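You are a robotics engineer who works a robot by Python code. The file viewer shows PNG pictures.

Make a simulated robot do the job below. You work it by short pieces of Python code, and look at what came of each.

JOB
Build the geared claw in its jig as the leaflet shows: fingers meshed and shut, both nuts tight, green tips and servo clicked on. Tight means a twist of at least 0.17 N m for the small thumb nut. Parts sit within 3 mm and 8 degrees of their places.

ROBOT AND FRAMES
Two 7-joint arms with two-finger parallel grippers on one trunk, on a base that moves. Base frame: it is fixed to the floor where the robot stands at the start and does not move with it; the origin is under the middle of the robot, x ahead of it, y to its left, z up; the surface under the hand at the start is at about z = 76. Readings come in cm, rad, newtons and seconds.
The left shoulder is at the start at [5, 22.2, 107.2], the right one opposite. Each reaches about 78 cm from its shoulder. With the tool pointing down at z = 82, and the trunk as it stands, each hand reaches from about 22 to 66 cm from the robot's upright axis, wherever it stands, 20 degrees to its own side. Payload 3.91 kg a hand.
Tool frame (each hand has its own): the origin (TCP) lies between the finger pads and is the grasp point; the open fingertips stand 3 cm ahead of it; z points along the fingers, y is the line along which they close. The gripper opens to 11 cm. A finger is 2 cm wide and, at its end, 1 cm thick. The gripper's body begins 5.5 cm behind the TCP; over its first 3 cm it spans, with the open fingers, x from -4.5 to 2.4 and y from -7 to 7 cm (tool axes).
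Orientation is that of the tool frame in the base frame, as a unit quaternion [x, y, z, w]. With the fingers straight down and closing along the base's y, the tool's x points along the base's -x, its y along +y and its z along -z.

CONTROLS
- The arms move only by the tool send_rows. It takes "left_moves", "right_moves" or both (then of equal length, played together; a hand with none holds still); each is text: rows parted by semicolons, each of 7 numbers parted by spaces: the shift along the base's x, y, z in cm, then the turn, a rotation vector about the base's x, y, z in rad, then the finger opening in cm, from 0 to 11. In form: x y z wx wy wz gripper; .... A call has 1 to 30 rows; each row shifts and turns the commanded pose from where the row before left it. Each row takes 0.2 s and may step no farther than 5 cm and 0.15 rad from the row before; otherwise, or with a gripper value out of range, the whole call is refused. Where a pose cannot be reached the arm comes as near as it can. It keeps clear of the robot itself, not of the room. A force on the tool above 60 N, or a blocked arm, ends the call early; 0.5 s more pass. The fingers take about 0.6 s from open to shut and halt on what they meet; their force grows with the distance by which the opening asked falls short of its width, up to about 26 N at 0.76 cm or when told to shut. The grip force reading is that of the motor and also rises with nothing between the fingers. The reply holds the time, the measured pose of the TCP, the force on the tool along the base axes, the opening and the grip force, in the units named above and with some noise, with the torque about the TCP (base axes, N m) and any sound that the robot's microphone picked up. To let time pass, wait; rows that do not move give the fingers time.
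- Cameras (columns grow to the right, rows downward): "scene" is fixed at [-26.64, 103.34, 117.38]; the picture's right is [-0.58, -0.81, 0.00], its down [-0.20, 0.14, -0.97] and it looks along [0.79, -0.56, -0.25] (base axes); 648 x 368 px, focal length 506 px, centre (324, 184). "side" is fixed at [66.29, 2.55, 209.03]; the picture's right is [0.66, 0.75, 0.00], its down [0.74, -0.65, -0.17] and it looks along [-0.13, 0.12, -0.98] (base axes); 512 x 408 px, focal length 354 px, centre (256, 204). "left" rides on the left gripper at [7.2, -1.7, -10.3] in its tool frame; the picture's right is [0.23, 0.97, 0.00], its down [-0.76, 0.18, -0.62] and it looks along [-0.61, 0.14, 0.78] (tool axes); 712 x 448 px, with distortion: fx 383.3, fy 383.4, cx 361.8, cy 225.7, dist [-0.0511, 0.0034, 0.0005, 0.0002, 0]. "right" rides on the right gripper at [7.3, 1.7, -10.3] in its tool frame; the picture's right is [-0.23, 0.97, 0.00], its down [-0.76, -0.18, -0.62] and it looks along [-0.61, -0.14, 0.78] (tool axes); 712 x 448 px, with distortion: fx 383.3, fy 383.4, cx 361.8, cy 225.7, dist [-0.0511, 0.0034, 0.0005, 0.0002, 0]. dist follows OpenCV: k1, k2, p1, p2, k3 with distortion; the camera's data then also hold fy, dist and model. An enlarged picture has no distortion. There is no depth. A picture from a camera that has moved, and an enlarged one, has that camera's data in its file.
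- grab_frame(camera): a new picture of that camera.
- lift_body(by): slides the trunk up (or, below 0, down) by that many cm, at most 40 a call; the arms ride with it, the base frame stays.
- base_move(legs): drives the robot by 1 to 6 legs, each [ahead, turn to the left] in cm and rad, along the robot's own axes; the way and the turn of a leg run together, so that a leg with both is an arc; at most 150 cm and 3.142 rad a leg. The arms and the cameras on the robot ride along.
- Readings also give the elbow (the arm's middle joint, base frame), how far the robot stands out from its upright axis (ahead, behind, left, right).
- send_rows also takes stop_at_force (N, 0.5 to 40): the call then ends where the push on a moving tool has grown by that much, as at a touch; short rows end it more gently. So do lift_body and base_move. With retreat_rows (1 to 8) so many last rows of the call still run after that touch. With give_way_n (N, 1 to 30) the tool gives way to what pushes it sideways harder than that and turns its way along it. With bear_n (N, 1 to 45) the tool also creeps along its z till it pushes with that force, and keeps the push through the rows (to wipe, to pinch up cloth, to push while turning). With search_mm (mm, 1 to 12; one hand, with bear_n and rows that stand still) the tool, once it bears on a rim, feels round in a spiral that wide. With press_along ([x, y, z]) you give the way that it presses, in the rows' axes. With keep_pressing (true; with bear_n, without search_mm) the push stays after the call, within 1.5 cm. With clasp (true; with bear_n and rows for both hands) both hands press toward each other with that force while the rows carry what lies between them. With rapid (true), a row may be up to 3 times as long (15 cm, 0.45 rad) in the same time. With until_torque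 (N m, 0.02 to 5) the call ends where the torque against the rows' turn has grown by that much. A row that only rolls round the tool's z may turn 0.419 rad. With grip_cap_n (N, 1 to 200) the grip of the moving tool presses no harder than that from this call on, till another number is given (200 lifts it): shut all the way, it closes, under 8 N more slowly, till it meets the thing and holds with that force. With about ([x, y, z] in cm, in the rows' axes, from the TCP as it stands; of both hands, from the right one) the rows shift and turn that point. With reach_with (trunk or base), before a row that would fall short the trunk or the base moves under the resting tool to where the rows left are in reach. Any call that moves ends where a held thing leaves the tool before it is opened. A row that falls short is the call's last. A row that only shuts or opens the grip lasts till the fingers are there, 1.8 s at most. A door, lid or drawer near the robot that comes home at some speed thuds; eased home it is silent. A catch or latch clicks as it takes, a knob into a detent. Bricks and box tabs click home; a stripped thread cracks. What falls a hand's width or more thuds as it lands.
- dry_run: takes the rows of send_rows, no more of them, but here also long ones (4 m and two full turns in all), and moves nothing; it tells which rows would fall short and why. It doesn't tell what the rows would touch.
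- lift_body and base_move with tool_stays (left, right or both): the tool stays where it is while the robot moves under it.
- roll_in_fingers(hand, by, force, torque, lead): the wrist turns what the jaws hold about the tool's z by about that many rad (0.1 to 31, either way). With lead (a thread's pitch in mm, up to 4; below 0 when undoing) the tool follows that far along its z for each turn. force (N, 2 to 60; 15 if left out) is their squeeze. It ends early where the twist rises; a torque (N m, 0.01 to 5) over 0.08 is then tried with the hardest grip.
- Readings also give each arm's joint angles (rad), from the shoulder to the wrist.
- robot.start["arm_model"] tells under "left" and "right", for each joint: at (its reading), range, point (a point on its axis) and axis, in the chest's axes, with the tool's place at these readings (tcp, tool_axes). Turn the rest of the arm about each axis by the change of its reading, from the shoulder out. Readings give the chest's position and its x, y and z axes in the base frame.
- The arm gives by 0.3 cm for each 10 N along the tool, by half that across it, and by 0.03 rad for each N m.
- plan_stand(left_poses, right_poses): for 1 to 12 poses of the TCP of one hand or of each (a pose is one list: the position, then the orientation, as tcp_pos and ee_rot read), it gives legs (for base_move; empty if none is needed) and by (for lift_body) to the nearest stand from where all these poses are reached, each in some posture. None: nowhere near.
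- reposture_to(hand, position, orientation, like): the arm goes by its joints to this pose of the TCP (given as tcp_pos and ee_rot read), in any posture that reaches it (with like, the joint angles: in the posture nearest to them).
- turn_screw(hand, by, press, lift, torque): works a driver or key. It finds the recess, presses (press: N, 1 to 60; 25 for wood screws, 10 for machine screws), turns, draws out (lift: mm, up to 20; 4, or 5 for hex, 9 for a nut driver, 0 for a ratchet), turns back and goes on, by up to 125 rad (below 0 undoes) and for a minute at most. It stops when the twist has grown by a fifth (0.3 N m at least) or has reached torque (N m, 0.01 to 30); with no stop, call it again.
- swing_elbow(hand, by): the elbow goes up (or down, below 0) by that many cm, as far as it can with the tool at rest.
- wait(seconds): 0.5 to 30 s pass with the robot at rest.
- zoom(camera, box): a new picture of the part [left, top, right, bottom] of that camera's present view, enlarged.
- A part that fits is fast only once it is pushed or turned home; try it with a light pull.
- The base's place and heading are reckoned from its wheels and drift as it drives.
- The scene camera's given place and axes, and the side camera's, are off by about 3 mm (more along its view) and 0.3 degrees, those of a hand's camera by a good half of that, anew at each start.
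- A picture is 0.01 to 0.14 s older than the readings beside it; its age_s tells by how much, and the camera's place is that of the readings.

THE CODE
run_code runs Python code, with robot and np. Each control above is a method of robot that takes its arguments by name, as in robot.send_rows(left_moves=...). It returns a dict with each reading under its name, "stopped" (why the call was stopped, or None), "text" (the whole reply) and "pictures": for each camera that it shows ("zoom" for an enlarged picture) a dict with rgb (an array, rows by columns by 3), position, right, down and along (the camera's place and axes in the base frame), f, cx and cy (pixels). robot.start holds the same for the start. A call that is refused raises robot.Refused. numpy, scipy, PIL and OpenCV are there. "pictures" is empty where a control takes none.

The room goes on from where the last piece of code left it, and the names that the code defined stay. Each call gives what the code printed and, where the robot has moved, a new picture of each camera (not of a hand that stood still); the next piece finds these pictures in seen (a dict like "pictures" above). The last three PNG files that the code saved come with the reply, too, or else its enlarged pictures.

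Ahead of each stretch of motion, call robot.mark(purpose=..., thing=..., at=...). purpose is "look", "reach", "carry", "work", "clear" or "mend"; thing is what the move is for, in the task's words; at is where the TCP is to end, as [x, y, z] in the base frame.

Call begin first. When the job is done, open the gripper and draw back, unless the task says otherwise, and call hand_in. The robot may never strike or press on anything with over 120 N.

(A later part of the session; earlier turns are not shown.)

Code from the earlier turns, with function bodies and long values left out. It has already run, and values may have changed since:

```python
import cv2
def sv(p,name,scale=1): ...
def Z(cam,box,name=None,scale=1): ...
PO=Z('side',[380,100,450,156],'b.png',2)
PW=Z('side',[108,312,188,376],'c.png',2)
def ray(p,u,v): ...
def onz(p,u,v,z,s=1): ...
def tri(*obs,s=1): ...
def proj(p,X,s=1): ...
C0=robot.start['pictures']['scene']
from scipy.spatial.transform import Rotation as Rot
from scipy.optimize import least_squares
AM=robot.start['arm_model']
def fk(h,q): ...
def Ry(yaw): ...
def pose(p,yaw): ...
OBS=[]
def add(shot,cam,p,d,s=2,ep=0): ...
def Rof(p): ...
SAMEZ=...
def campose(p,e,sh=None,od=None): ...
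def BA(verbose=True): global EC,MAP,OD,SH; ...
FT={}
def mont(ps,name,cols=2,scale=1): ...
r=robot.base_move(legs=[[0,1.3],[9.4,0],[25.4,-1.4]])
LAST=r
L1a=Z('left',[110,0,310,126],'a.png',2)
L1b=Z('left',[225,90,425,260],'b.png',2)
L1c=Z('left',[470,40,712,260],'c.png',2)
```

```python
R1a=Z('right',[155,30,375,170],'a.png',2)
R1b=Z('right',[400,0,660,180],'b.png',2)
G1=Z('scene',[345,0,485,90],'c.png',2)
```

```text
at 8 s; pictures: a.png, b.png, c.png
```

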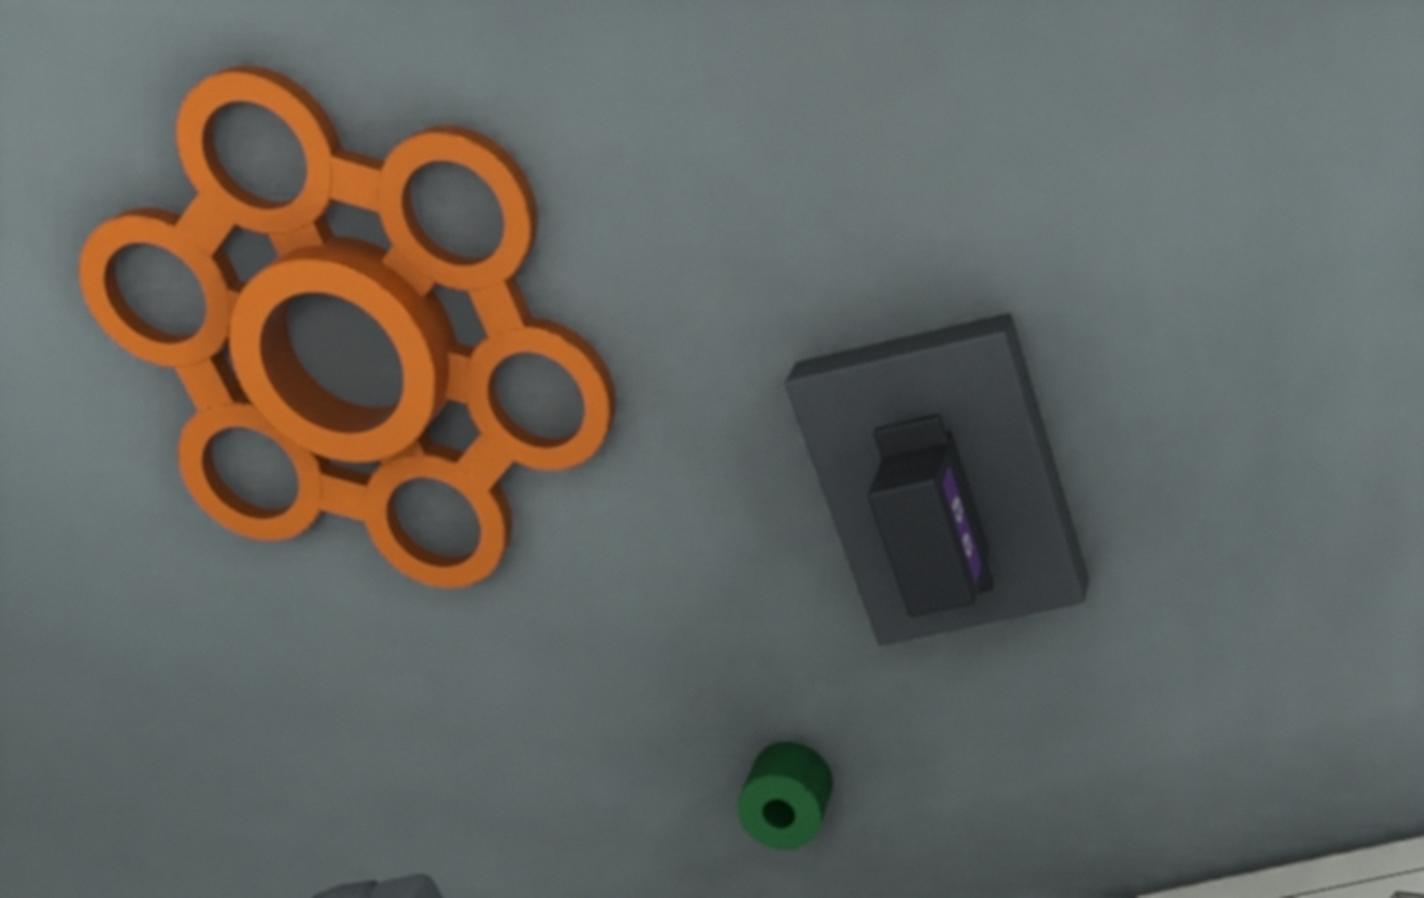

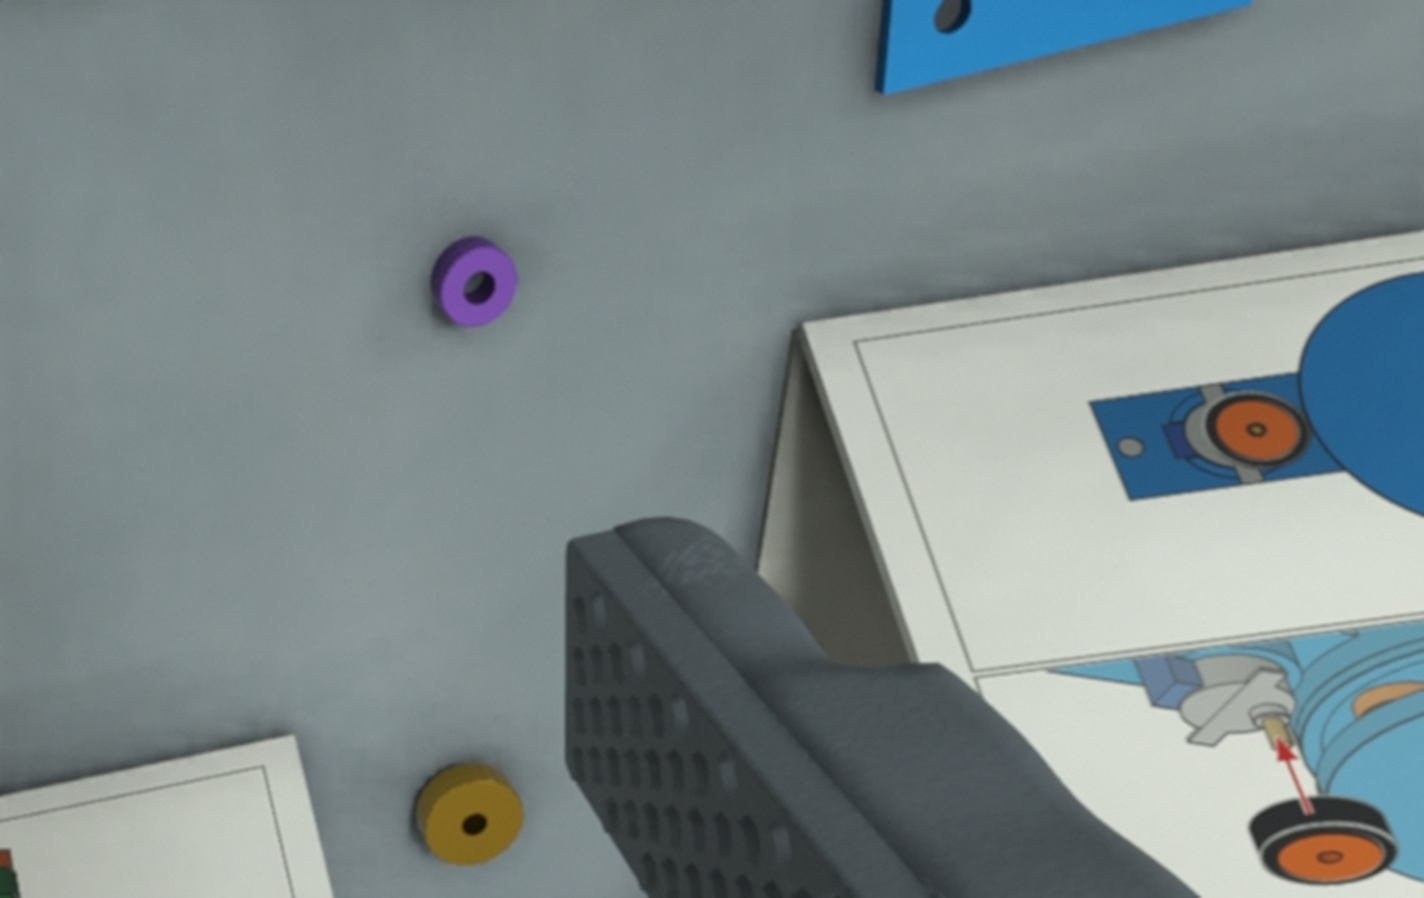

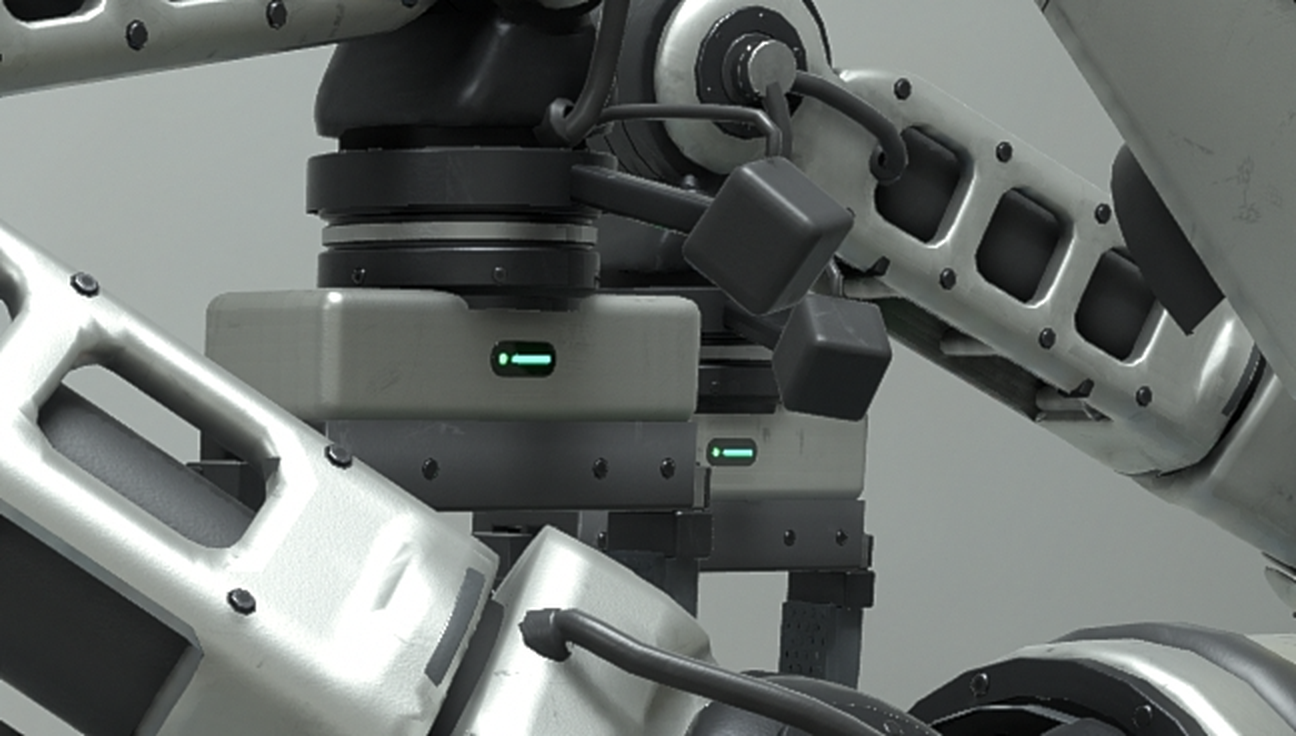

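```python
add('l1','left',L1a,dict(pnr=(439,128),pnl=(1081,294),pfl=(1044,789),pinL=(620,406),pinS=(857,437),stR=(477,663),stL=(937,770),jfl=(1183,863),dfl=(970,131)),ep=1)
add('l1','left',L1b,dict(c2=(756,84),c1=(1053,150),c3=(688,439),c4=(954,493),h1=(797,143),h2=(742,409),boss=(954,286),pur1=(348,444),nut2=(300,826)),ep=1)
add('l1','left',L1c,dict(gr1=(434,116),ohole=(1155,768),opeg=(991,843)),ep=1)
add('r1','right',R1a,dict(cage=(332,363),gr2=(779,813),servo=(922,548)),ep=1)
add('r1','right',R1b,dict(pur1=(479,287),nut2=(475,824),c3=(884,95)),ep=1)
TIPS={'right':[(FT['right',0],316,103,1,-1),(FT['right',0],439,335,-1,-1),(FT['right',1],269,87,1,1),(FT['right',1],267,364,-1,1)],
      'left':[(FT['left',0],391,110,1,-1),(FT['left',0],388,378,-1,-1),(FT['left',1],331,116,1,1),(FT['left',1],215,337,-1,1)]}
MOUNT={'left':dict(position=np.array([7.25,-1.7,-10.3]),right=np.array([0.2275,0.9738,0]),down=np.array([-0.7612,0.1778,-0.6236]),along=np.array([-0.6073,0.1419,0.7817])),
       'right':dict(position=np.array([7.25,1.7,-10.3]),right=np.array([-0.2275,0.9738,0]),down=np.array([-0.7612,-0.1778,-0.6236]),along=np.array([-0.6073,-0.1419,0.7817]))}
ZFIX={}
def BA(verbose=True,show=None):
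    global EC,OD,MAP,SH,TIPG
    names=sorted({o[3] for o in OBS if len({x[0] for x in OBS if x[3]==o[3]})>1})
    shots=sorted({o[0] for o in OBS if o[1] in('left','right')}); cams=['scene','side','left','right']
    ob=[o for o in OBS if o[3] in names]
    X0=np.array([MAP[n] if n in MAP else tri(*[(o[2],o[4],o[5]) for o in ob if o[3]==n])[0] for n in names])
    K=30+6*len(shots)
    x0=np.r_[np.zeros(K),X0.ravel()]
    groups={}
    for o in ob: groups.setdefault(o[0],[]).append(o)
    G={s:(np.array([names.index(k[3]) for k in g]),np.array([[k[2]['f'],k[2]['cx'],k[2]['cy'],k[4],k[5]] for k in g])) for s,g in groups.items()}
    def res(x):
        E=x[:24].reshape(4,6); od=x[24:27]; tg=x[27:30]; S=x[30:K].reshape(-1,6); X=x[K:].reshape(-1,3); out=[]
        for s,g in groups.items():
            cam=g[0][1]; hand=cam in('left','right')
            o,R=campose(g[0][2],E[cams.index(cam)],S[shots.index(s)] if hand else None,None if (hand and g[0][6]) else od)
            idx,a=G[s]; c=(X[idx]-o)@R
            sg=np.sqrt(0.5**2+(0.012*a[:,0]/c[:,2])**2)[:,None]
            out+=list(((c[:,:2]/c[:,2:]*a[:,:1]+a[:,1:3]-a[:,3:5])/sg).ravel())
        for i in range(4): out+=list(E[i]/(np.array([.3,.3,.6,.0052,.0052,.0052])*(1 if i<2 else .55)))
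        out+=list(od/np.array([1.5,1.5,.03]))+list((S/np.array([.06,.06,.06,.0015,.0015,.0015])).ravel())
        for gz in SAMEZ:
            z=[X[names.index(n),2] for n in gz if n in names]
            if len(z)>1: out+=list((np.array(z)-np.mean(z))/0.015)
        for n,(z,sg) in ZFIX.items(): out.append((X[names.index(n),2]-z)/sg)
        out+=list(tg/np.array([.15,.03,.05]))
        for h in TIPS:
            o,R=campose(MOUNT[h],E[cams.index(h)])
            for p,u,v,sx,sy in TIPS[h]:
                c=(np.array([sx*(1+tg[0]),sy*(5.5+tg[1]),3+tg[2]])-o)@R
                out+=[(c[0]/c[2]*p['f']+p['cx']-u)/3,(c[1]/c[2]*p['f']+p['cy']-v)/4]
        return np.array(out)
    s=least_squares(res,x0,x_scale='jac'); x=s.x
    sd=np.sqrt(np.diag(np.linalg.inv(s.jac.T@s.jac)))
    EC=dict(zip(cams,x[:24].reshape(4,6))); OD=x[24:27]; TIPG=x[27:30]; SH=dict(zip(shots,x[30:K].reshape(-1,6))); MAP=dict(zip(names,x[K:].reshape(-1,3)))
    if verbose:
        print('rms',np.sqrt(np.mean(s.fun**2)),'od',OD,sd[24:27],'tip',TIPG,s.fun[-16:].round(1))
        for i,c in enumerate(cams): print(c,EC[c][:3],np.degrees(EC[c][3:]),'+-',sd[6*i:6*i+3],np.degrees(sd[6*i+3:6*i+6]))
        for k in SH: print(k,SH[k][:3],np.degrees(SH[k][3:]))
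        for i,n in enumerate(names):
            if show is None or n in show: print(n,MAP[n],sd[K+3*i:][:3])
        i=0
        for sh,g in groups.items():
            for k in g:
                if np.hypot(*s.fun[i:i+2])>2.5: print('outlier',sh,k[3],s.fun[i:i+2])
                i+=2
BA()
```

```text
rms 0.595246850323366 od [ 0.612 -0.497 -0.003] [0.093 0.104 0.001] tip [-0.043  0.019  0.009] [ 0.2  0.4 -0.1 -0.  -0.3 -0.2  0.   0.7 -0.  -0.1  0.2 -0.1  0.2  0.1  0.2 -0.2]
scene [-0.449  0.427 -0.393] [-0.265  0.107 -0.235] +- [0.182 0.13  0.276] [0.045 0.074 0.034]
side [ 0.398 -0.066 -0.615] [ 0.046  0.094 -0.011] +- [0.171 0.194 0.249] [0.085 0.073 0.074]
left [-0.115  0.108 -0.301] [-0.024  0.134  0.041] +- [0.025 0.04  0.082] [0.083 0.078 0.068]
right [0.081 0.152 0.313] [ 0.25   0.081 -0.123] +- [0.025 0.041 0.081] [0.091 0.081 0.068]
l0 [ 0.035 -0.06   0.033] [-0.03  -0.023  0.025]
l1 [ 0.035 -0.048  0.002] [ 0.017 -0.013 -0.045]
r0 [-0.047  0.027  0.034] [-0.047  0.05   0.009]
r1 [-0.036  0.049 -0.06 ] [0.099 0.073 0.042]
boss [60.646 38.842 77.489] [0.087 0.07  0.139]
c1 [57.545 40.581 76.055] [0.084 0.071 0.141]
c2 [57.199 33.582 76.052] [0.081 0.063 0.141]
c3 [66.764 33.075 76.059] [0.094 0.068 0.142]
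c4 [67.147 40.082 76.044] [0.097 0.075 0.142]
cage [62.824 -4.942 77.072] [0.097 0.1   0.141]
dfl [48.754 23.51  77.123] [0.073 0.061 0.139]
dfr [48.373 17.594 77.126] [0.075 0.066 0.139]
disc [83.167 84.678 77.841] [0.153 0.174 0.141]
dnl [45.85  23.69  77.117] [0.073 0.062 0.138]
dnr [45.458 17.729 77.114] [0.073 0.066 0.138]
gr1 [48.713 50.249 77.1  ] [0.084 0.085 0.139]
gr2 [72.851 -1.138 77.108] [0.112 0.096 0.139]
h1 [58.413 34.731 76.069] [0.083 0.065 0.141]
h2 [65.641 34.336 76.064] [0.093 0.068 0.142]
jfl [60.269 26.993 76.329] [0.084 0.062 0.141]
jnl [45.938 27.912 76.328] [0.073 0.062 0.14 ]
jnr [44.988 13.532 76.322] [0.074 0.07  0.14 ]
nut1 [46.354  7.028 76.994] [0.077 0.078 0.14 ]
nut2 [81.157 23.344 76.997] [0.121 0.075 0.141]
nut3 [ 67.003 -49.305  77.   ] [0.149 0.208 0.152]
ohole [66.426 86.855 76.587] [0.131 0.172 0.141]
opeg [70.333 81.948 77.651] [0.131 0.161 0.139]
pfl [58.933 24.646 77.144] [0.082 0.062 0.139]
pfr [58.335 15.095 77.144] [0.084 0.069 0.14 ]
pinL [53.13  18.599 78.989] [0.076 0.063 0.135]
pinS [53.335 21.807 77.775] [0.076 0.061 0.138]
pnl [50.744 25.201 77.142] [0.074 0.06  0.139]
pnr [50.124 15.618 77.134] [0.075 0.067 0.139]
pur1 [68.044 24.612 76.678] [0.095 0.064 0.141]
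pur2 [47.971 -4.055 76.677] [0.087 0.101 0.141]
servo [68.032  4.09  79.104] [0.099 0.083 0.138]
stL [57.691 23.534 79.913] [0.079 0.061 0.134]
stR [57.215 16.305 79.911] [0.08  0.066 0.134]
washer [ 68.472 -42.332  76.403] [0.143 0.19  0.152]
wheel [ 49.903 -48.679  76.825] [0.134 0.204 0.147]
whole [ 59.561 -47.492  76.594] [0.139 0.201 0.141]
wpeg [ 56.817 -41.894  77.639] [0.13  0.186 0.14 ]
at 8 s; pictures: none, as the robot has not moved
```

```python
def fix(p,cam):
    o,R=campose(p,EC[cam],None,OD if cam in('scene','side') else None)
    q=dict(p); q.update(position=o,right=R[:,0],down=R[:,1],along=R[:,2]); return q
def tool(p,h):
    o,R=campose(MOUNT[h],EC[h]); q=dict(p); q.update(position=o,right=R[:,0],down=R[:,1],along=R[:,2]); return q
def ortho(p,c,ex,ey,xr,yr,ppc=100,grid=0.5):
    xs=np.arange(xr[0],xr[1],1/ppc)+.5/ppc; ys=np.arange(yr[0],yr[1],1/ppc)+.5/ppc; U,V=np.meshgrid(xs,ys)
    X=np.array(c)+U.reshape(-1,1)*np.array(ex)+V.reshape(-1,1)*np.array(ey); uv=proj(p,X)-0.5
    im=cv2.remap(np.asarray(p['rgb']).astype('uint8'),uv[:,0].reshape(U.shape).astype('float32'),uv[:,1].reshape(U.shape).astype('float32'),cv2.INTER_CUBIC)
    if grid:
        ov=im.copy()
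        for x in np.arange(np.ceil(xr[0]/grid)*grid,xr[1],grid):
            u=int(round((x-xr[0])*ppc)); cv2.line(ov,(u,0),(u,im.shape[0]),(255,0,0) if abs(x)<1e-6 else (255,255,0),1)
        for y in np.arange(np.ceil(yr[0]/grid)*grid,yr[1],grid):
            v=int(round((y-yr[0])*ppc)); cv2.line(ov,(0,v),(im.shape[1],v),(255,0,0) if abs(y)<1e-6 else (255,255,0),1)
        im=(0.6*im+0.4*ov).astype('uint8')
    return im
def unit(v): v=np.array(v,float); return v/np.linalg.norm(v)
ims=[]
for p,a,b in((PO,'ohole','opeg'),(PW,'whole','wpeg')):
    d=MAP[b]-MAP[a]; d[2]=0; print(np.linalg.norm(d),np.degrees(np.arctan2(d[1],d[0]))); ex=unit(d); ey=np.cross(ex,[0,0,1])
    ims.append(ortho(fix(p,'side'),MAP[a],ex,ey,(-2.5,8),(-2.5,2.5),120))
mont(ims,'a.png',1)
for a,b in(('pinS','pinL'),('stL','stR'),('pnl','pnr'),('pfl','pfr'),('jnl','jnr'),('h2','h1'),('c3','c2'),('c1','c2')):
    d=MAP[a]-MAP[b]; print(a,b,np.hypot(*d[:2]),np.degrees(np.arctan2(d[1],d[0])))
```

```text
6.2714842840094684 -51.474083237142224
6.234499782179645 116.10801361262105
pinS pinL 3.215187570141413 86.35057224076765
stL stR 7.244661575870838 86.22959745519435
pnl pnr 9.60310562597354 86.29637097094623
pfl pfr 9.570642120077666 86.41353380430004
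jnl jnr 14.4108991211035 86.21808818342566
h2 h1 7.238604884215338 -3.128407743927722
c3 c2 9.579226172509841 -3.0361118178979396
c1 c2 7.007254762840366 87.1699054160143
at 8 s; pictures: a.png
```

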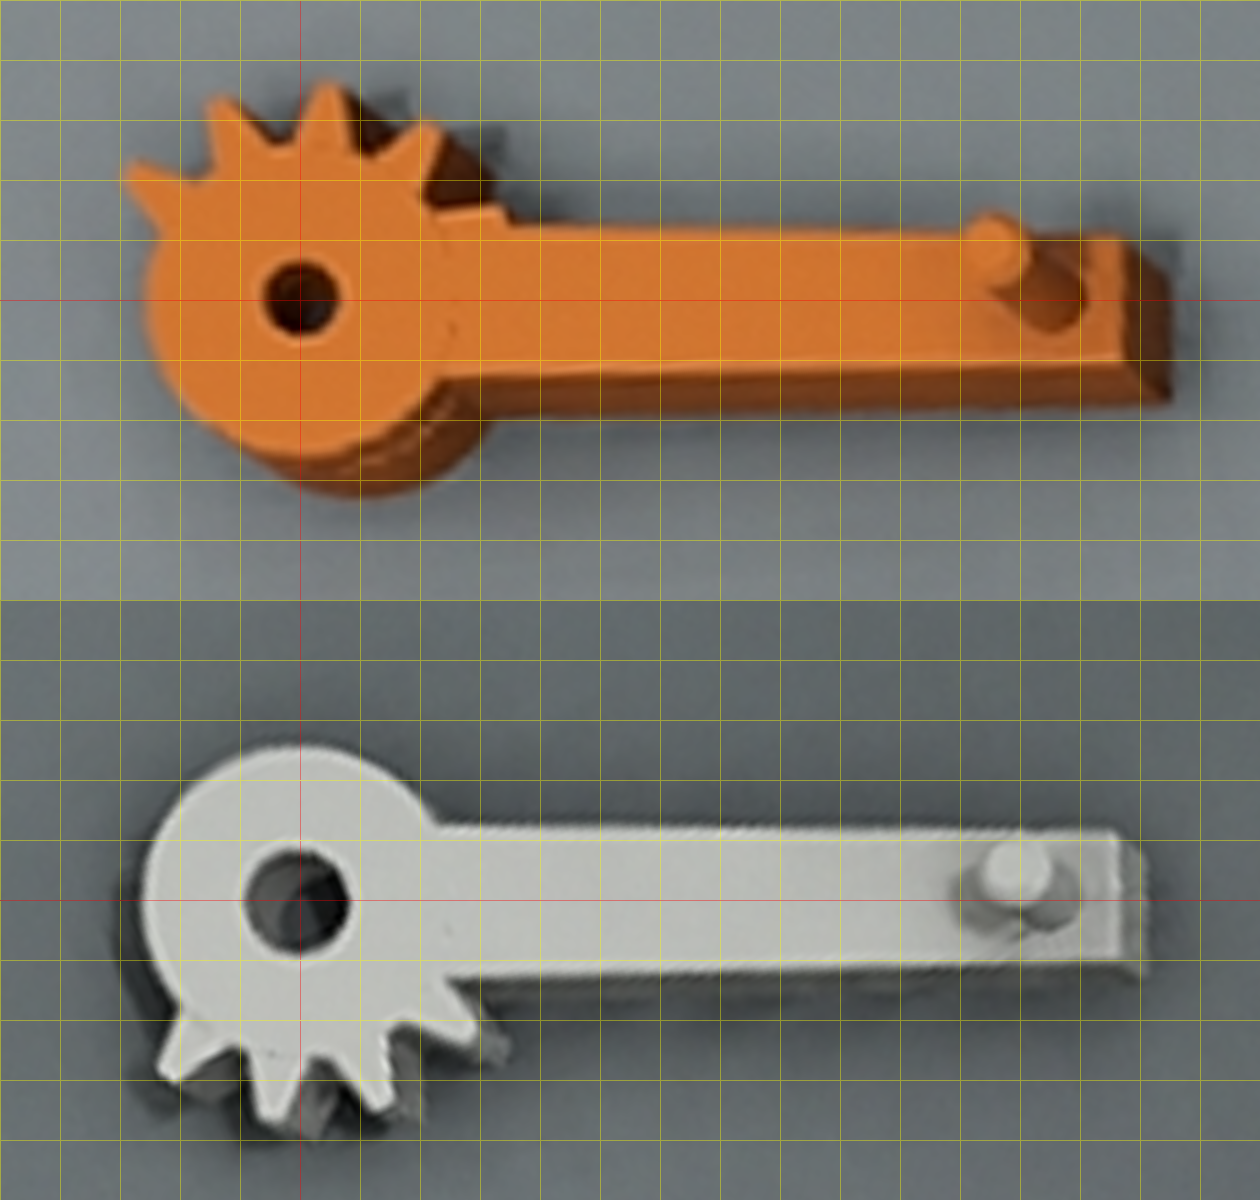

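```python
from scipy.interpolate import CubicSpline, PchipInterpolator
D=np.radians
def meas(h,p=None):
    if p is None: p=robot.grab_frame(camera=h)['pictures'][h]
    R=Rof(p)@Rof(MOUNT[h]).T; return np.array(p['position'])-R@MOUNT[h]['position'],R
def yawof(R): return np.arctan2(-R[1,0],-R[0,0])
def Rful(yaw,tilt): return Rot.from_rotvec([tilt[0],tilt[1],0]).as_matrix()@Ry(yaw)
CMD={}
for h in('left','right'):
    t,R=meas(h); CMD[h]=dict(p=t,yaw=-0.055,tilt=np.zeros(2),g=11.0); print(h,t,yawof(R),R[:,2])
def prof(n,a=0.25,b=0.3):
    t=(np.arange(n*20)+.5)/(n*20); v=np.minimum(1,np.minimum(t/a if a else 1,(1-t)/b if b else 1)); v=np.sin(v*np.pi/2)*np.ones_like(t)
    s=np.r_[0,np.cumsum(v)]/v.sum(); return s[::20]
def path(h,wps,n,a=0.25,b=0.3):
    # wps: list of (pos, yaw|None, grip|None[, tilt]); smooth curve through them
    c=CMD[h]; P=np.array([c['p']]+[w[0] for w in wps],float)
    L=np.r_[0,np.cumsum(np.maximum(np.linalg.norm(np.diff(P,axis=0),axis=1),1e-3))]; L/=L[-1]
    s=prof(n,a,b); pos=PchipInterpolator(L,P)(s)
    def chan(v0,i):
        k=[(0,v0)]+[(L[j+1],w[i]) for j,w in enumerate(wps) if len(w)>i and w[i] is not None]
        if k[-1][0]<1: k.append((1,k[-1][1]))
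        xs=[x[0] for x in k]; ys=np.array([x[1] for x in k],float)
        return np.interp(s,xs,ys) if ys.ndim==1 else np.stack([np.interp(s,xs,ys[:,j]) for j in range(ys.shape[1])],1)
    yw=chan(c['yaw'],1); g=chan(c['g'],2); tl=chan(c['tilt'],3)
    return [dict(p=pos[i],yaw=yw[i],tilt=tl[i],g=g[i]) for i in range(n+1)]
def rows(st):
    out=[]
    for a,b in zip(st[:-1],st[1:]):
        d=b['p']-a['p']; w=Rot.from_matrix(Rful(b['yaw'],b['tilt'])@Rful(a['yaw'],a['tilt']).T).as_rotvec()
        out.append(' '.join('%.4f'%x for x in (*d,*w))+' %.2f'%b['g'])
    return '; '.join(out)
def lim(st):
    a=np.array([[float(x) for x in r.split()] for r in rows(st).split(';')]); return np.linalg.norm(a[:,:3],axis=1).max().round(2),np.linalg.norm(a[:,3:6],axis=1).max().round(3)
def dry(left=None,right=None):
    kw={h+'_moves':rows(s) for h,s in(('left',left),('right',right)) if s}
    print('limits',[lim(s) for s in(left,right) if s]); r=robot.dry_run(**kw); print(r['text']); return r
def report(r,hs=('left','right')):
    global LAST; LAST=r
    std=('time_s','left_','right_','trunk','robot x','stands','chest')
    print('t',r.get('time_s'),'stopped:',r['stopped'],'|',' / '.join(l for l in r['text'].split('\n') if not l.startswith(std)),'| chest',r.get('chest position'))
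    for h in hs:
        t,R=meas(h,r['pictures'].get(h))
        print(' ',h,'cmd',CMD[h]['p'],'%.2f'%np.degrees(CMD[h]['yaw']),'cam',t,'%.2f'%np.degrees(yawof(R)),R[:2,2],'read',r[h+'_tcp_pos'],'\n     F',r[h+'_force'],'T',r[h+'_torque'],'grip',r[h+'_grip_width'],r[h+'_finger_force'],'elbow',r[h+'_elbow'],'q',r[h+'_joint angles'])
def go(left=None,right=None,**kw):
    for h,s in(('left',left),('right',right)):
        if s: kw[h+'_moves']=rows(s)
    r=robot.send_rows(**kw); hs=[]
    for h,s in(('left',left),('right',right)):
        if s: CMD[h]=dict(s[-1]); hs.append(h)
    report(r,hs); return r
def dirv(deg): return np.array([np.cos(D(deg)),np.sin(D(deg)),0])
go_o=MAP['ohole']+2.85*dirv(-51.5); go_w=MAP['whole']+2.75*dirv(116.1); print(go_o,go_w)
pl=path('left',[([46,55,110],None,None),([53,75,102],None,4.0),([go_o[0],go_o[1],84],D(128.5),3.2)],27,.2,.25)
pr=path('right',[([58,-20,101],None,None),([go_w[0],go_w[1],84],D(-153.9),9.8)],27,.2,.25)
dry(pl,pr)
dry(pl+[dict(pl[-1],p=pl[-1]['p']-[0,0,5.3])],pr+[dict(pr[-1],p=pr[-1]['p']-[0,0,5.3])])
print('tray corner',onz(fix(PW,'side'),720,215,77,2))
```

```text
left [ 47.035  35.438 110.067] -0.05307404841389431 [ 0.001 -0.002 -1.   ]
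right [ 61.795  12.988 108.091] -0.05616958868382039 [-0.002 -0.002 -1.   ]
[68.2   84.624 76.587] [ 58.351 -45.023  76.594]
limits [(np.float64(3.29), np.float64(0.102)), (np.float64(2.92), np.float64(0.116))]
left hand would fall short: row 8, 9, 10, 11, 12, 13, 14, 15, 16 (row 8: joint 1, 6 at its end (1 is at the shoulder); short by 2.6 cm and 0.087 rad; another posture of the arm reaches the last pose; with reach_with the robot looks for a place from which the rows are in reach)
limits [(np.float64(5.3), np.float64(0.102)), (np.float64(5.3), np.float64(0.116))]
left hand would fall short: row 8, 9, 10, 11, 12, 13, 14, 15, 16, 17, 18, 19, 20, 21, 22, 23, 24, 25, 26, 27, 28 (row 8: joint 1, 6 at its end (1 is at the shoulder); short by 2.6 cm and 0.087 rad; another posture of the arm reaches the last pose; with reach_with the robot looks for a place from which the rows are in reach)
tray corner [ 61.835 -36.732  77.   ]
at 8 s; pictures: scene, side
```

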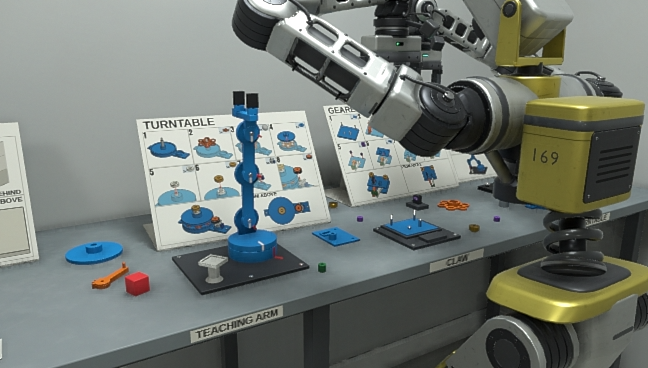

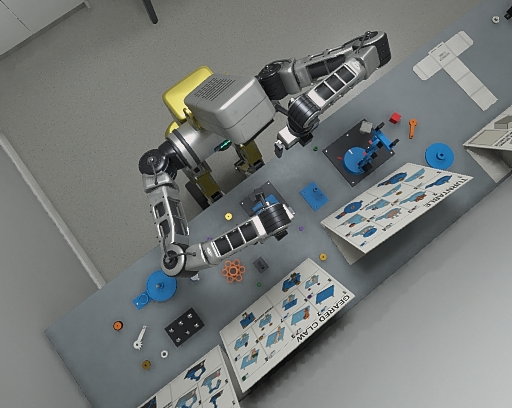

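```python
T1=Z('side',[345,110,415,166],'a.png',2); T2=Z('scene',[195,85,303,146],'b.png',2)
CH=np.array([22.5,22.42,107.2]); CA=Rot.from_rotvec([0,0,-0.055]).as_matrix()
def ik(h,p,R,sw,q0=None,ch=None):
    ch=CH if ch is None else ch
    pc=CA.T@(np.array(p,float)-ch); Rc=CA.T@R; S=np.array(AM[h]['point'][1]); W=pc-19*Rc[:,2]; d=np.linalg.norm(W-S)
    if d>58.65 or d<22.0: return None
    u=(W-S)/d; up=unit(np.array([0,0,1.])-u[2]*u); side=np.cross(up,u)*(1 if h=='left' else -1)
    a=(29.83**2-28.87**2+d*d)/(2*d); E=S+a*u+np.sqrt(max(29.83**2-a*a,0))*(np.cos(sw)*side+np.sin(sw)*up)
    def f(q):
        t,Rr,P=fk(h,q); return np.r_[t-pc,20*Rot.from_matrix(Rr@Rc.T).as_rotvec(),0.5*(P[3]-E)]
    e=unit(E-S); q=np.array(AM[h]['at']) if q0 is None else np.array(q0,float)
    if q0 is None: q[0]=np.arctan2(e[0],-e[2])%(2*np.pi); q[0]-=2*np.pi*(q[0]>4.2); q[1]=np.arcsin(e[1]*(1 if h=='left' else -1))
    best=None
    for j3 in ([q[2],0,1.3] if q0 is None else [q[2]]):
        q[2]=j3; s=least_squares(f,q,max_nfev=60); x=(s.x+np.pi)%(2*np.pi)-np.pi
        if x[5]<0: x[5]=-x[5]; x[4]=(x[4])%(2*np.pi)-np.pi; x[6]=(x[6])%(2*np.pi)-np.pi
        if s.cost<0.05 and x[3]>0: best=x; break
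    if best is None: return None
    rg=np.array(AM[h]['range']); m=np.minimum(best-rg[:,0],rg[:,1]-best)
    return best,m.min(),CA@E+ch
for p,yw in [([49,46,104],20),([50,56,98],45),([50,56,88],45),([53,68,92],75),([60,79,88],105),([68.2,84.6,79],128.5),([50.5,21.6,81],3.65),([48.7,50.2,79],0),([48.7,50.2,79],86)]:
    print(p,yw)
    for sw in(-30,0,30,60,90):
        s=ik('left',p,Ry(D(yw)),D(sw))
        if s: print('  ',sw,s[0].round(2),'margin %.2f'%s[1],s[2].round(1))
```

```text
[49, 46, 104] 20
   -30 [ 1.35  1.05 -0.57  2.37 -1.    2.19 -1.28] margin -0.18 [ 45.9  68.6 105.4]
   0 [ 2.48  1.25 -1.84  2.37 -0.94  1.78 -1.59] margin 0.14 [ 37.6  71.5 115.8]
   30 [-3.03  0.91 -2.75  2.37 -0.77  1.41 -1.91] margin -1.88 [ 29.8  67.3 126.2]
   60 [-2.89  0.44 -3.06  2.37 -0.45  1.12 -2.33] margin -1.74 [ 24.7  57.2 133.8]
   90 [-2.9  -0.03  3.01  2.37  0.    1.01 -2.87] margin -1.75 [ 23.6  43.9 136.6]
[50, 56, 98] 45
   -30 [ 0.2   1.3   0.37  2.35 -1.34  2.17 -1.47] margin -0.16 [ 33.6  72.9 100.3]
   0 [ 0.78  1.79 -0.44  2.35 -1.21  1.7  -1.62] margin 0.16 [ 27.6  73.7 112.5]
   30 [-2.76  0.9   2.85  2.35 -1.    1.26 -1.84] margin -1.60 [ 25.   68.2 124.7]
   60 [-2.96  0.45  2.75  2.35 -0.63  0.9  -2.22] margin -1.81 [ 26.5  58.1 133.6]
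   90 [ 3.1   0.02  2.59  2.35  0.    0.74 -2.86] margin -0.14 [ 31.6  45.9 136.8]
[50, 56, 88] 45
   -30 [-0.21  1.08  0.45  2.43 -1.76  2.06 -1.66] margin -0.05 [29.2 70.9 93.7]
   0 [-1.55  1.41  1.55  2.43 -1.58  1.57 -1.61] margin -0.40 [ 27.5  74.1 107.1]
   30 [-2.94  1.08  2.69  2.43 -1.4   1.07 -1.65] margin -1.79 [ 29.4  71.1 120.4]
   60 [ 3.03  0.64  2.73  2.43 -1.08  0.6  -1.86] margin -0.16 [ 34.1  62.5 130.2]
   90 [ 2.79  0.21  2.62  2.43  0.    0.31 -2.86] margin -0.06 [ 40.6  50.8 133.8]
[53, 68, 92] 75
   -30 [-0.37  1.18  0.79  2.04 -1.75  2.08 -1.58] margin -0.07 [28.  72.5 97.3]
   0 [ 1.33  1.83 -1.25  2.04 -1.47  1.63 -1.56] margin 0.38 [ 24.8  73.8 109.2]
   30 [ 0.4   2.11 -0.66  2.04 -1.19  1.19 -1.67] margin 0.45 [ 26.1  70.6 121.1]
   60 [ 3.14  0.67  2.5   2.04 -0.75  0.81 -1.97] margin -0.17 [ 31.5  63.7 129.7]
   90 [ 2.81  0.34  2.37  2.04  0.    0.64 -2.6 ] margin 0.15 [ 39.5  54.9 132.9]
[60, 79, 88] 105
   -30 [ 0.12  1.23  0.28  1.44 -1.98  1.91 -1.48] margin 0.10 [33.3 72.4 98.2]
   0 [ 1.69  1.6  -1.69  1.44 -1.57  1.57 -1.41] margin 0.44 [ 31.6  74.  107.1]
   30 [ 3.01  1.24  2.86  1.44 -1.17  1.23 -1.48] margin -0.30 [ 33.4  72.5 116. ]
   60 [-0.39  2.22 -0.45  1.44 -0.66  0.95 -1.72] margin 0.35 [ 38.2  68.1 122.5]
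   90 [ 2.5   0.64  2.47  1.44  0.    0.83 -2.15] margin 0.10 [ 44.8  62.2 124.9]
[68.2, 84.6, 79] 128.5
   -30 [ 0.95  1.03 -0.56  0.6  -2.12  1.56 -1.43] margin 0.44 [44.3 68.5 99.2]
   0 [ 1.21  1.12 -1.29  0.6  -1.62  1.42 -1.39] margin 0.56 [ 44.   69.5 102.5]
   30 [ 1.55  1.1  -2.1   0.6  -1.11  1.26 -1.42] margin 0.47 [ 45.   69.3 105.8]
   60 [ 1.74  0.99 -2.77  0.6  -0.57  1.15 -1.53] margin -0.20 [ 47.1  67.8 108.3]
   90 [ 1.77  0.84  2.99  0.6   0.    1.11 -1.69] margin -0.43 [ 49.6  65.6 109.1]
[50.5, 21.6, 81] 3.65
   -30 [ 0.99  0.27 -1.33  2.11 -2.04  1.9  -1.33] margin 0.10 [53.6 49.  91.5]
   0 [ 1.45  0.29 -1.73  2.11 -1.77  1.47 -1.18] margin 0.40 [ 57.9  49.3 103.4]
   30 [ 1.88  0.14 -2.1   2.11 -1.53  1.01 -1.14] margin 0.40 [ 57.4  45.1 115.3]
   60 [ 2.23 -0.14 -2.37  2.11 -1.18  0.55 -1.28] margin 0.20 [ 52.3  37.4 124.1]
   90 [ 2.53 -0.49 -2.55  2.11 -0.    0.26 -2.27] margin -0.09 [ 44.   28.4 127.3]
[48.7, 50.2, 79] 0
   -30 [-0.23  0.94  0.02  2.48 -2.15  1.9  -2.36] margin 0.03 [28.  68.5 89.7]
   0 [ 0.    1.42 -0.39  2.48 -1.97  1.45 -2.12] margin 0.03 [ 32.2  73.5 102.1]
   30 [-0.66  1.94  0.1   2.48 -1.88  0.98 -1.94] margin 0.03 [ 38.4  71.6 114.5]
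   60 [ 2.48  0.72  3.05  2.48 -1.91  0.51 -1.7 ] margin -0.48 [ 45.1  63.2 123.5]
   90 [ 2.39  0.24  2.9   2.48 -3.14  0.13 -0.29] margin -0.33 [ 50.3  50.7 126.8]
[48.7, 50.2, 79] 86
   -30 [-0.23  0.94  0.02  2.48 -2.15  1.9  -0.86] margin 0.03 [28.  68.5 89.7]
   0 [ 0.    1.42 -0.39  2.48 -1.97  1.45 -0.62] margin 0.03 [ 32.2  73.5 102.1]
   30 [ 2.48  1.21 -3.04  2.48 -1.88  0.98 -0.44] margin -0.48 [ 38.4  71.6 114.5]
   60 [ 2.48  0.72  3.05  2.48 -1.91  0.51 -0.2 ] margin -0.48 [ 45.1  63.2 123.5]
   90 [2.39 0.24 2.9  2.48 3.14 0.13 1.22] margin -0.33 [ 50.3  50.7 126.8]
at 8 s; pictures: a.png, b.png
```

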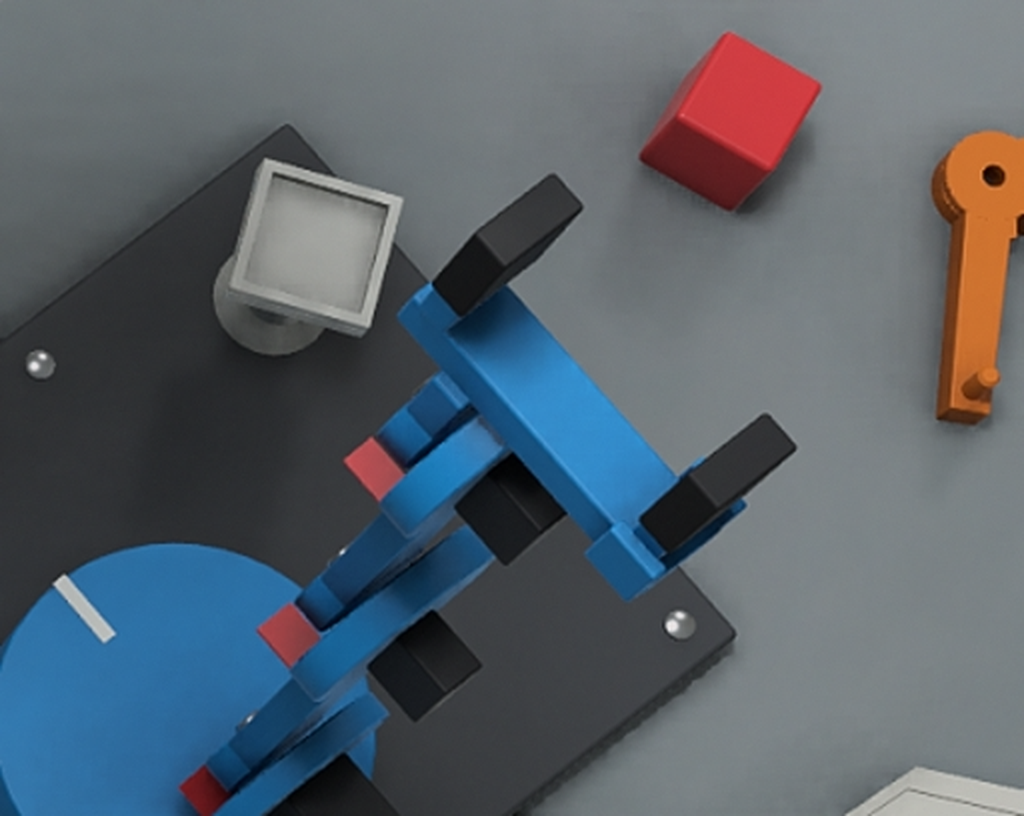

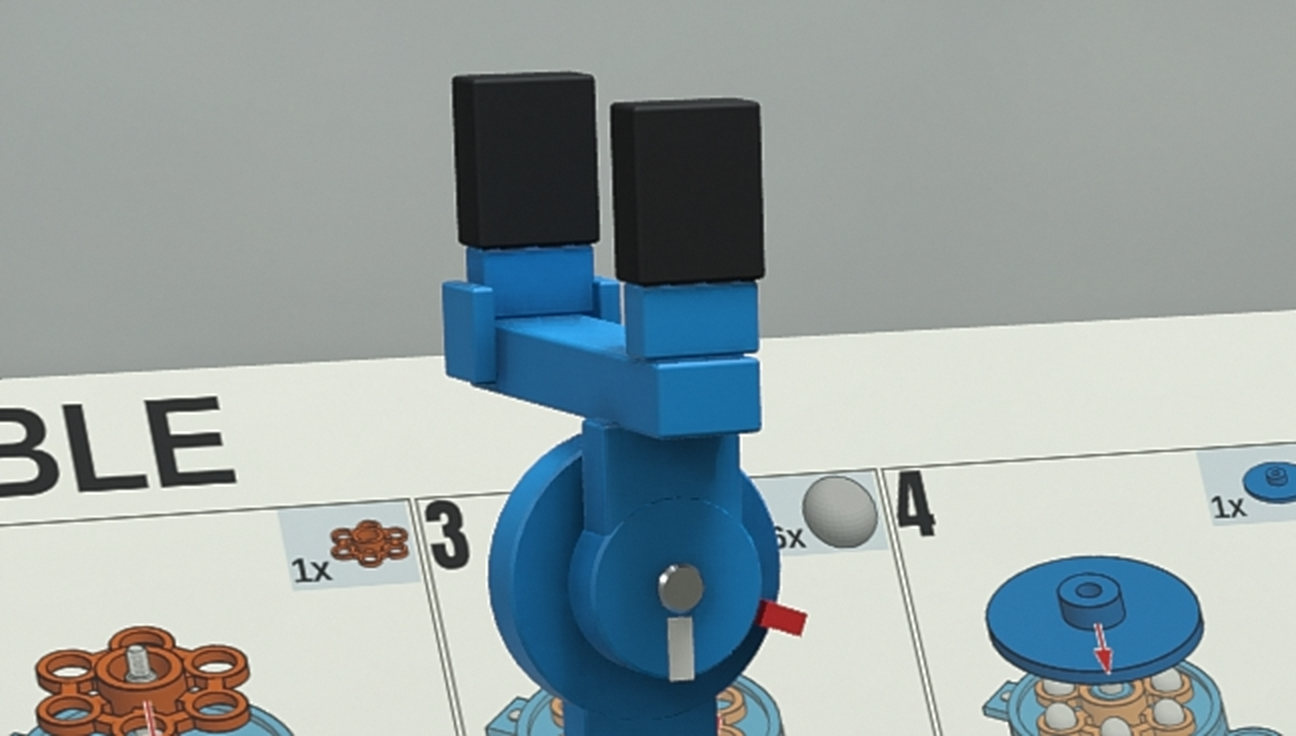

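```python
for via in ([[49,44,97],[50.5,57,89],[55,72,88]],[[49,45,99],[50.5,57,92],[55,72,88]],[[49.5,42,93],[50.5,57,87],[55,72,87]]):
    pl=path('left',[(via[0],None,None),(via[1],None,4.0),(via[2],None,None),([go_o[0],go_o[1],84],D(128.5),3.2)],27,.2,.25)
    print(via); dry(pl+[dict(pl[-1],p=pl[-1]['p']-[0,0,5.3])])
```

```text
[[49, 44, 97], [50.5, 57, 89], [55, 72, 88]]
limits [(np.float64(5.3), np.float64(0.102))]
every row is in reach
[[49, 45, 99], [50.5, 57, 92], [55, 72, 88]]
limits [(np.float64(5.3), np.float64(0.102))]
every row is in reach
[[49.5, 42, 93], [50.5, 57, 87], [55, 72, 87]]
limits [(np.float64(5.3), np.float64(0.102))]
left hand would fall short: row 9, 10 (row 9: joint 4 at its end (1 is at the shoulder); short by 2.6 cm and 0.105 rad; another posture of the arm reaches the last pose; with reach_with the robot looks for a place from which the rows are in reach)
at 8 s; pictures: scene, side
```

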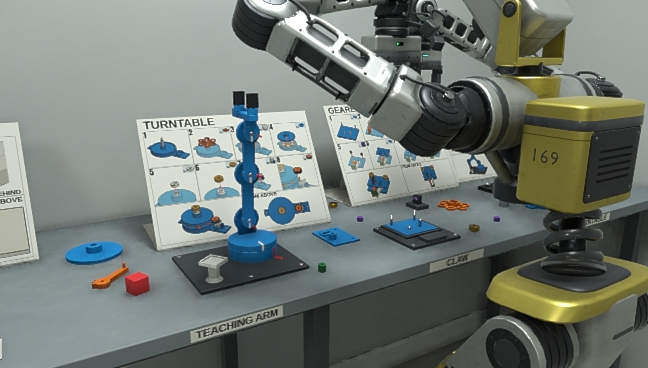

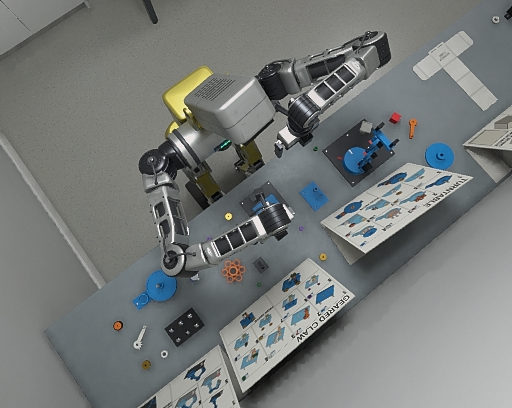

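```python
pl=path('left',[([49,45,99],None,None),([50.5,57,92],None,4.0),([55,72,88],None,None),([go_o[0],go_o[1],83],D(128.5),3.2)],27,.2,.25)
pr=path('right',[([58,-20,100],None,None),([go_w[0],go_w[1],83],D(-153.9),9.8)],27,.2,.25)
r=dry(pl,pr)
if 'every row' in r['text']:
    robot.mark(purpose='reach',thing='orange finger (left hand) and white finger (right hand)',at=[float(go_o[0]),float(go_o[1]),83])
    r=go(pl,pr)
```

```text
limits [(np.float64(2.94), np.float64(0.102)), (np.float64(2.92), np.float64(0.116))]
every row is in reach
t 13.4 stopped: None | left joints allow a turn about the tool's z of: [1.571, -4.363] / right joints allow a turn about the tool's z of: [4.014, -1.92] | chest [22.57, 22.3, 107.08]
  left cmd [68.2   84.624 83.   ] 128.50 cam [68.322 84.538 82.773] 128.78 [ 0.001 -0.003] read [68.48, 84.4, 82.67] 
     F [0.4, 0.9, 0.1] T [-0.01, 0.04, 0.0] grip 3.2 0.1 elbow [44.24, 69.72, 107.38] q [1.648, 1.14, -2.061, 0.651, -1.21, 1.347, -1.377]
  right cmd [ 58.351 -45.023  83.   ] -153.90 cam [ 58.345 -45.109  82.982] -153.99 [0.004 0.001] read [58.42, -45.08, 82.74] 
     F [-0.2, 0.5, -0.7] T [-0.04, -0.01, -0.01] grip 9.8 0.0 elbow [35.08, -28.39, 106.97] q [1.639, 1.279, -1.936, 0.813, -1.346, 1.367, -1.002]
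at 13 s; pictures: scene, right, left, side
```

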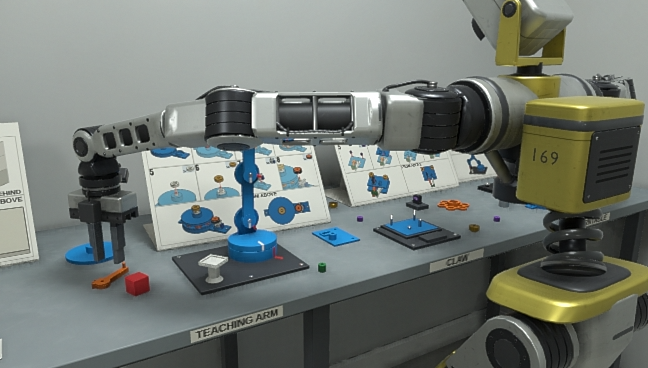

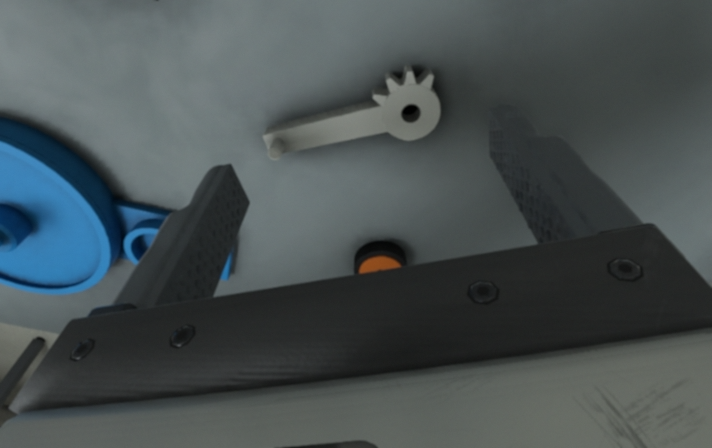

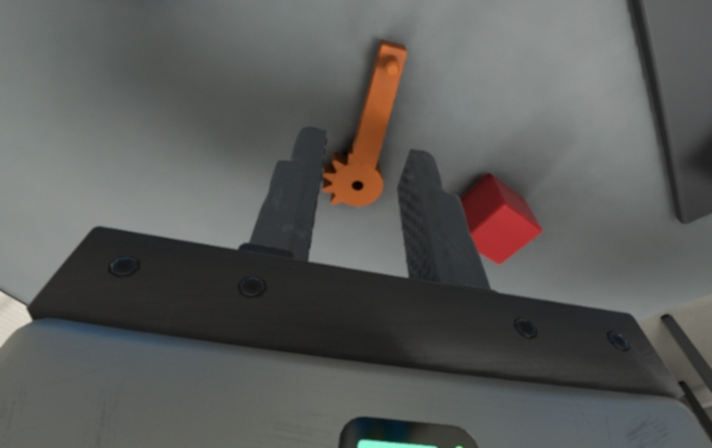

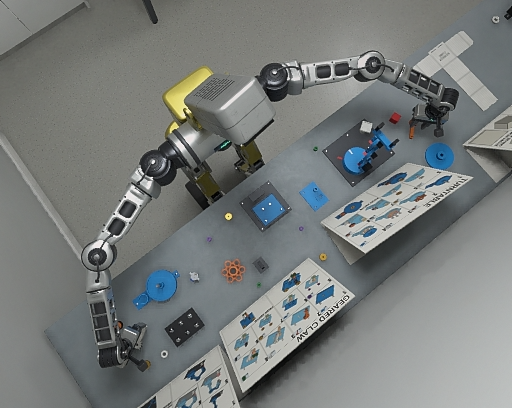

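```python
L2=Z('left',[230,30,530,220],'a.png',2)
R2=Z('right',[240,50,470,195],'b.png',2)
S2=Z('scene',[60,240,168,301],'c.png',2)
print(proj(fix(L2,'left'),[MAP['ohole'],MAP['opeg']],2),proj(fix(R2,'right'),[MAP['whole'],MAP['wpeg']],2))
```

```text
[[571.5   719.524]
 [727.107 172.582]] [[1095.708  379.808]
 [ 266.896  621.196]]
at 13 s; pictures: a.png, b.png, c.png
```

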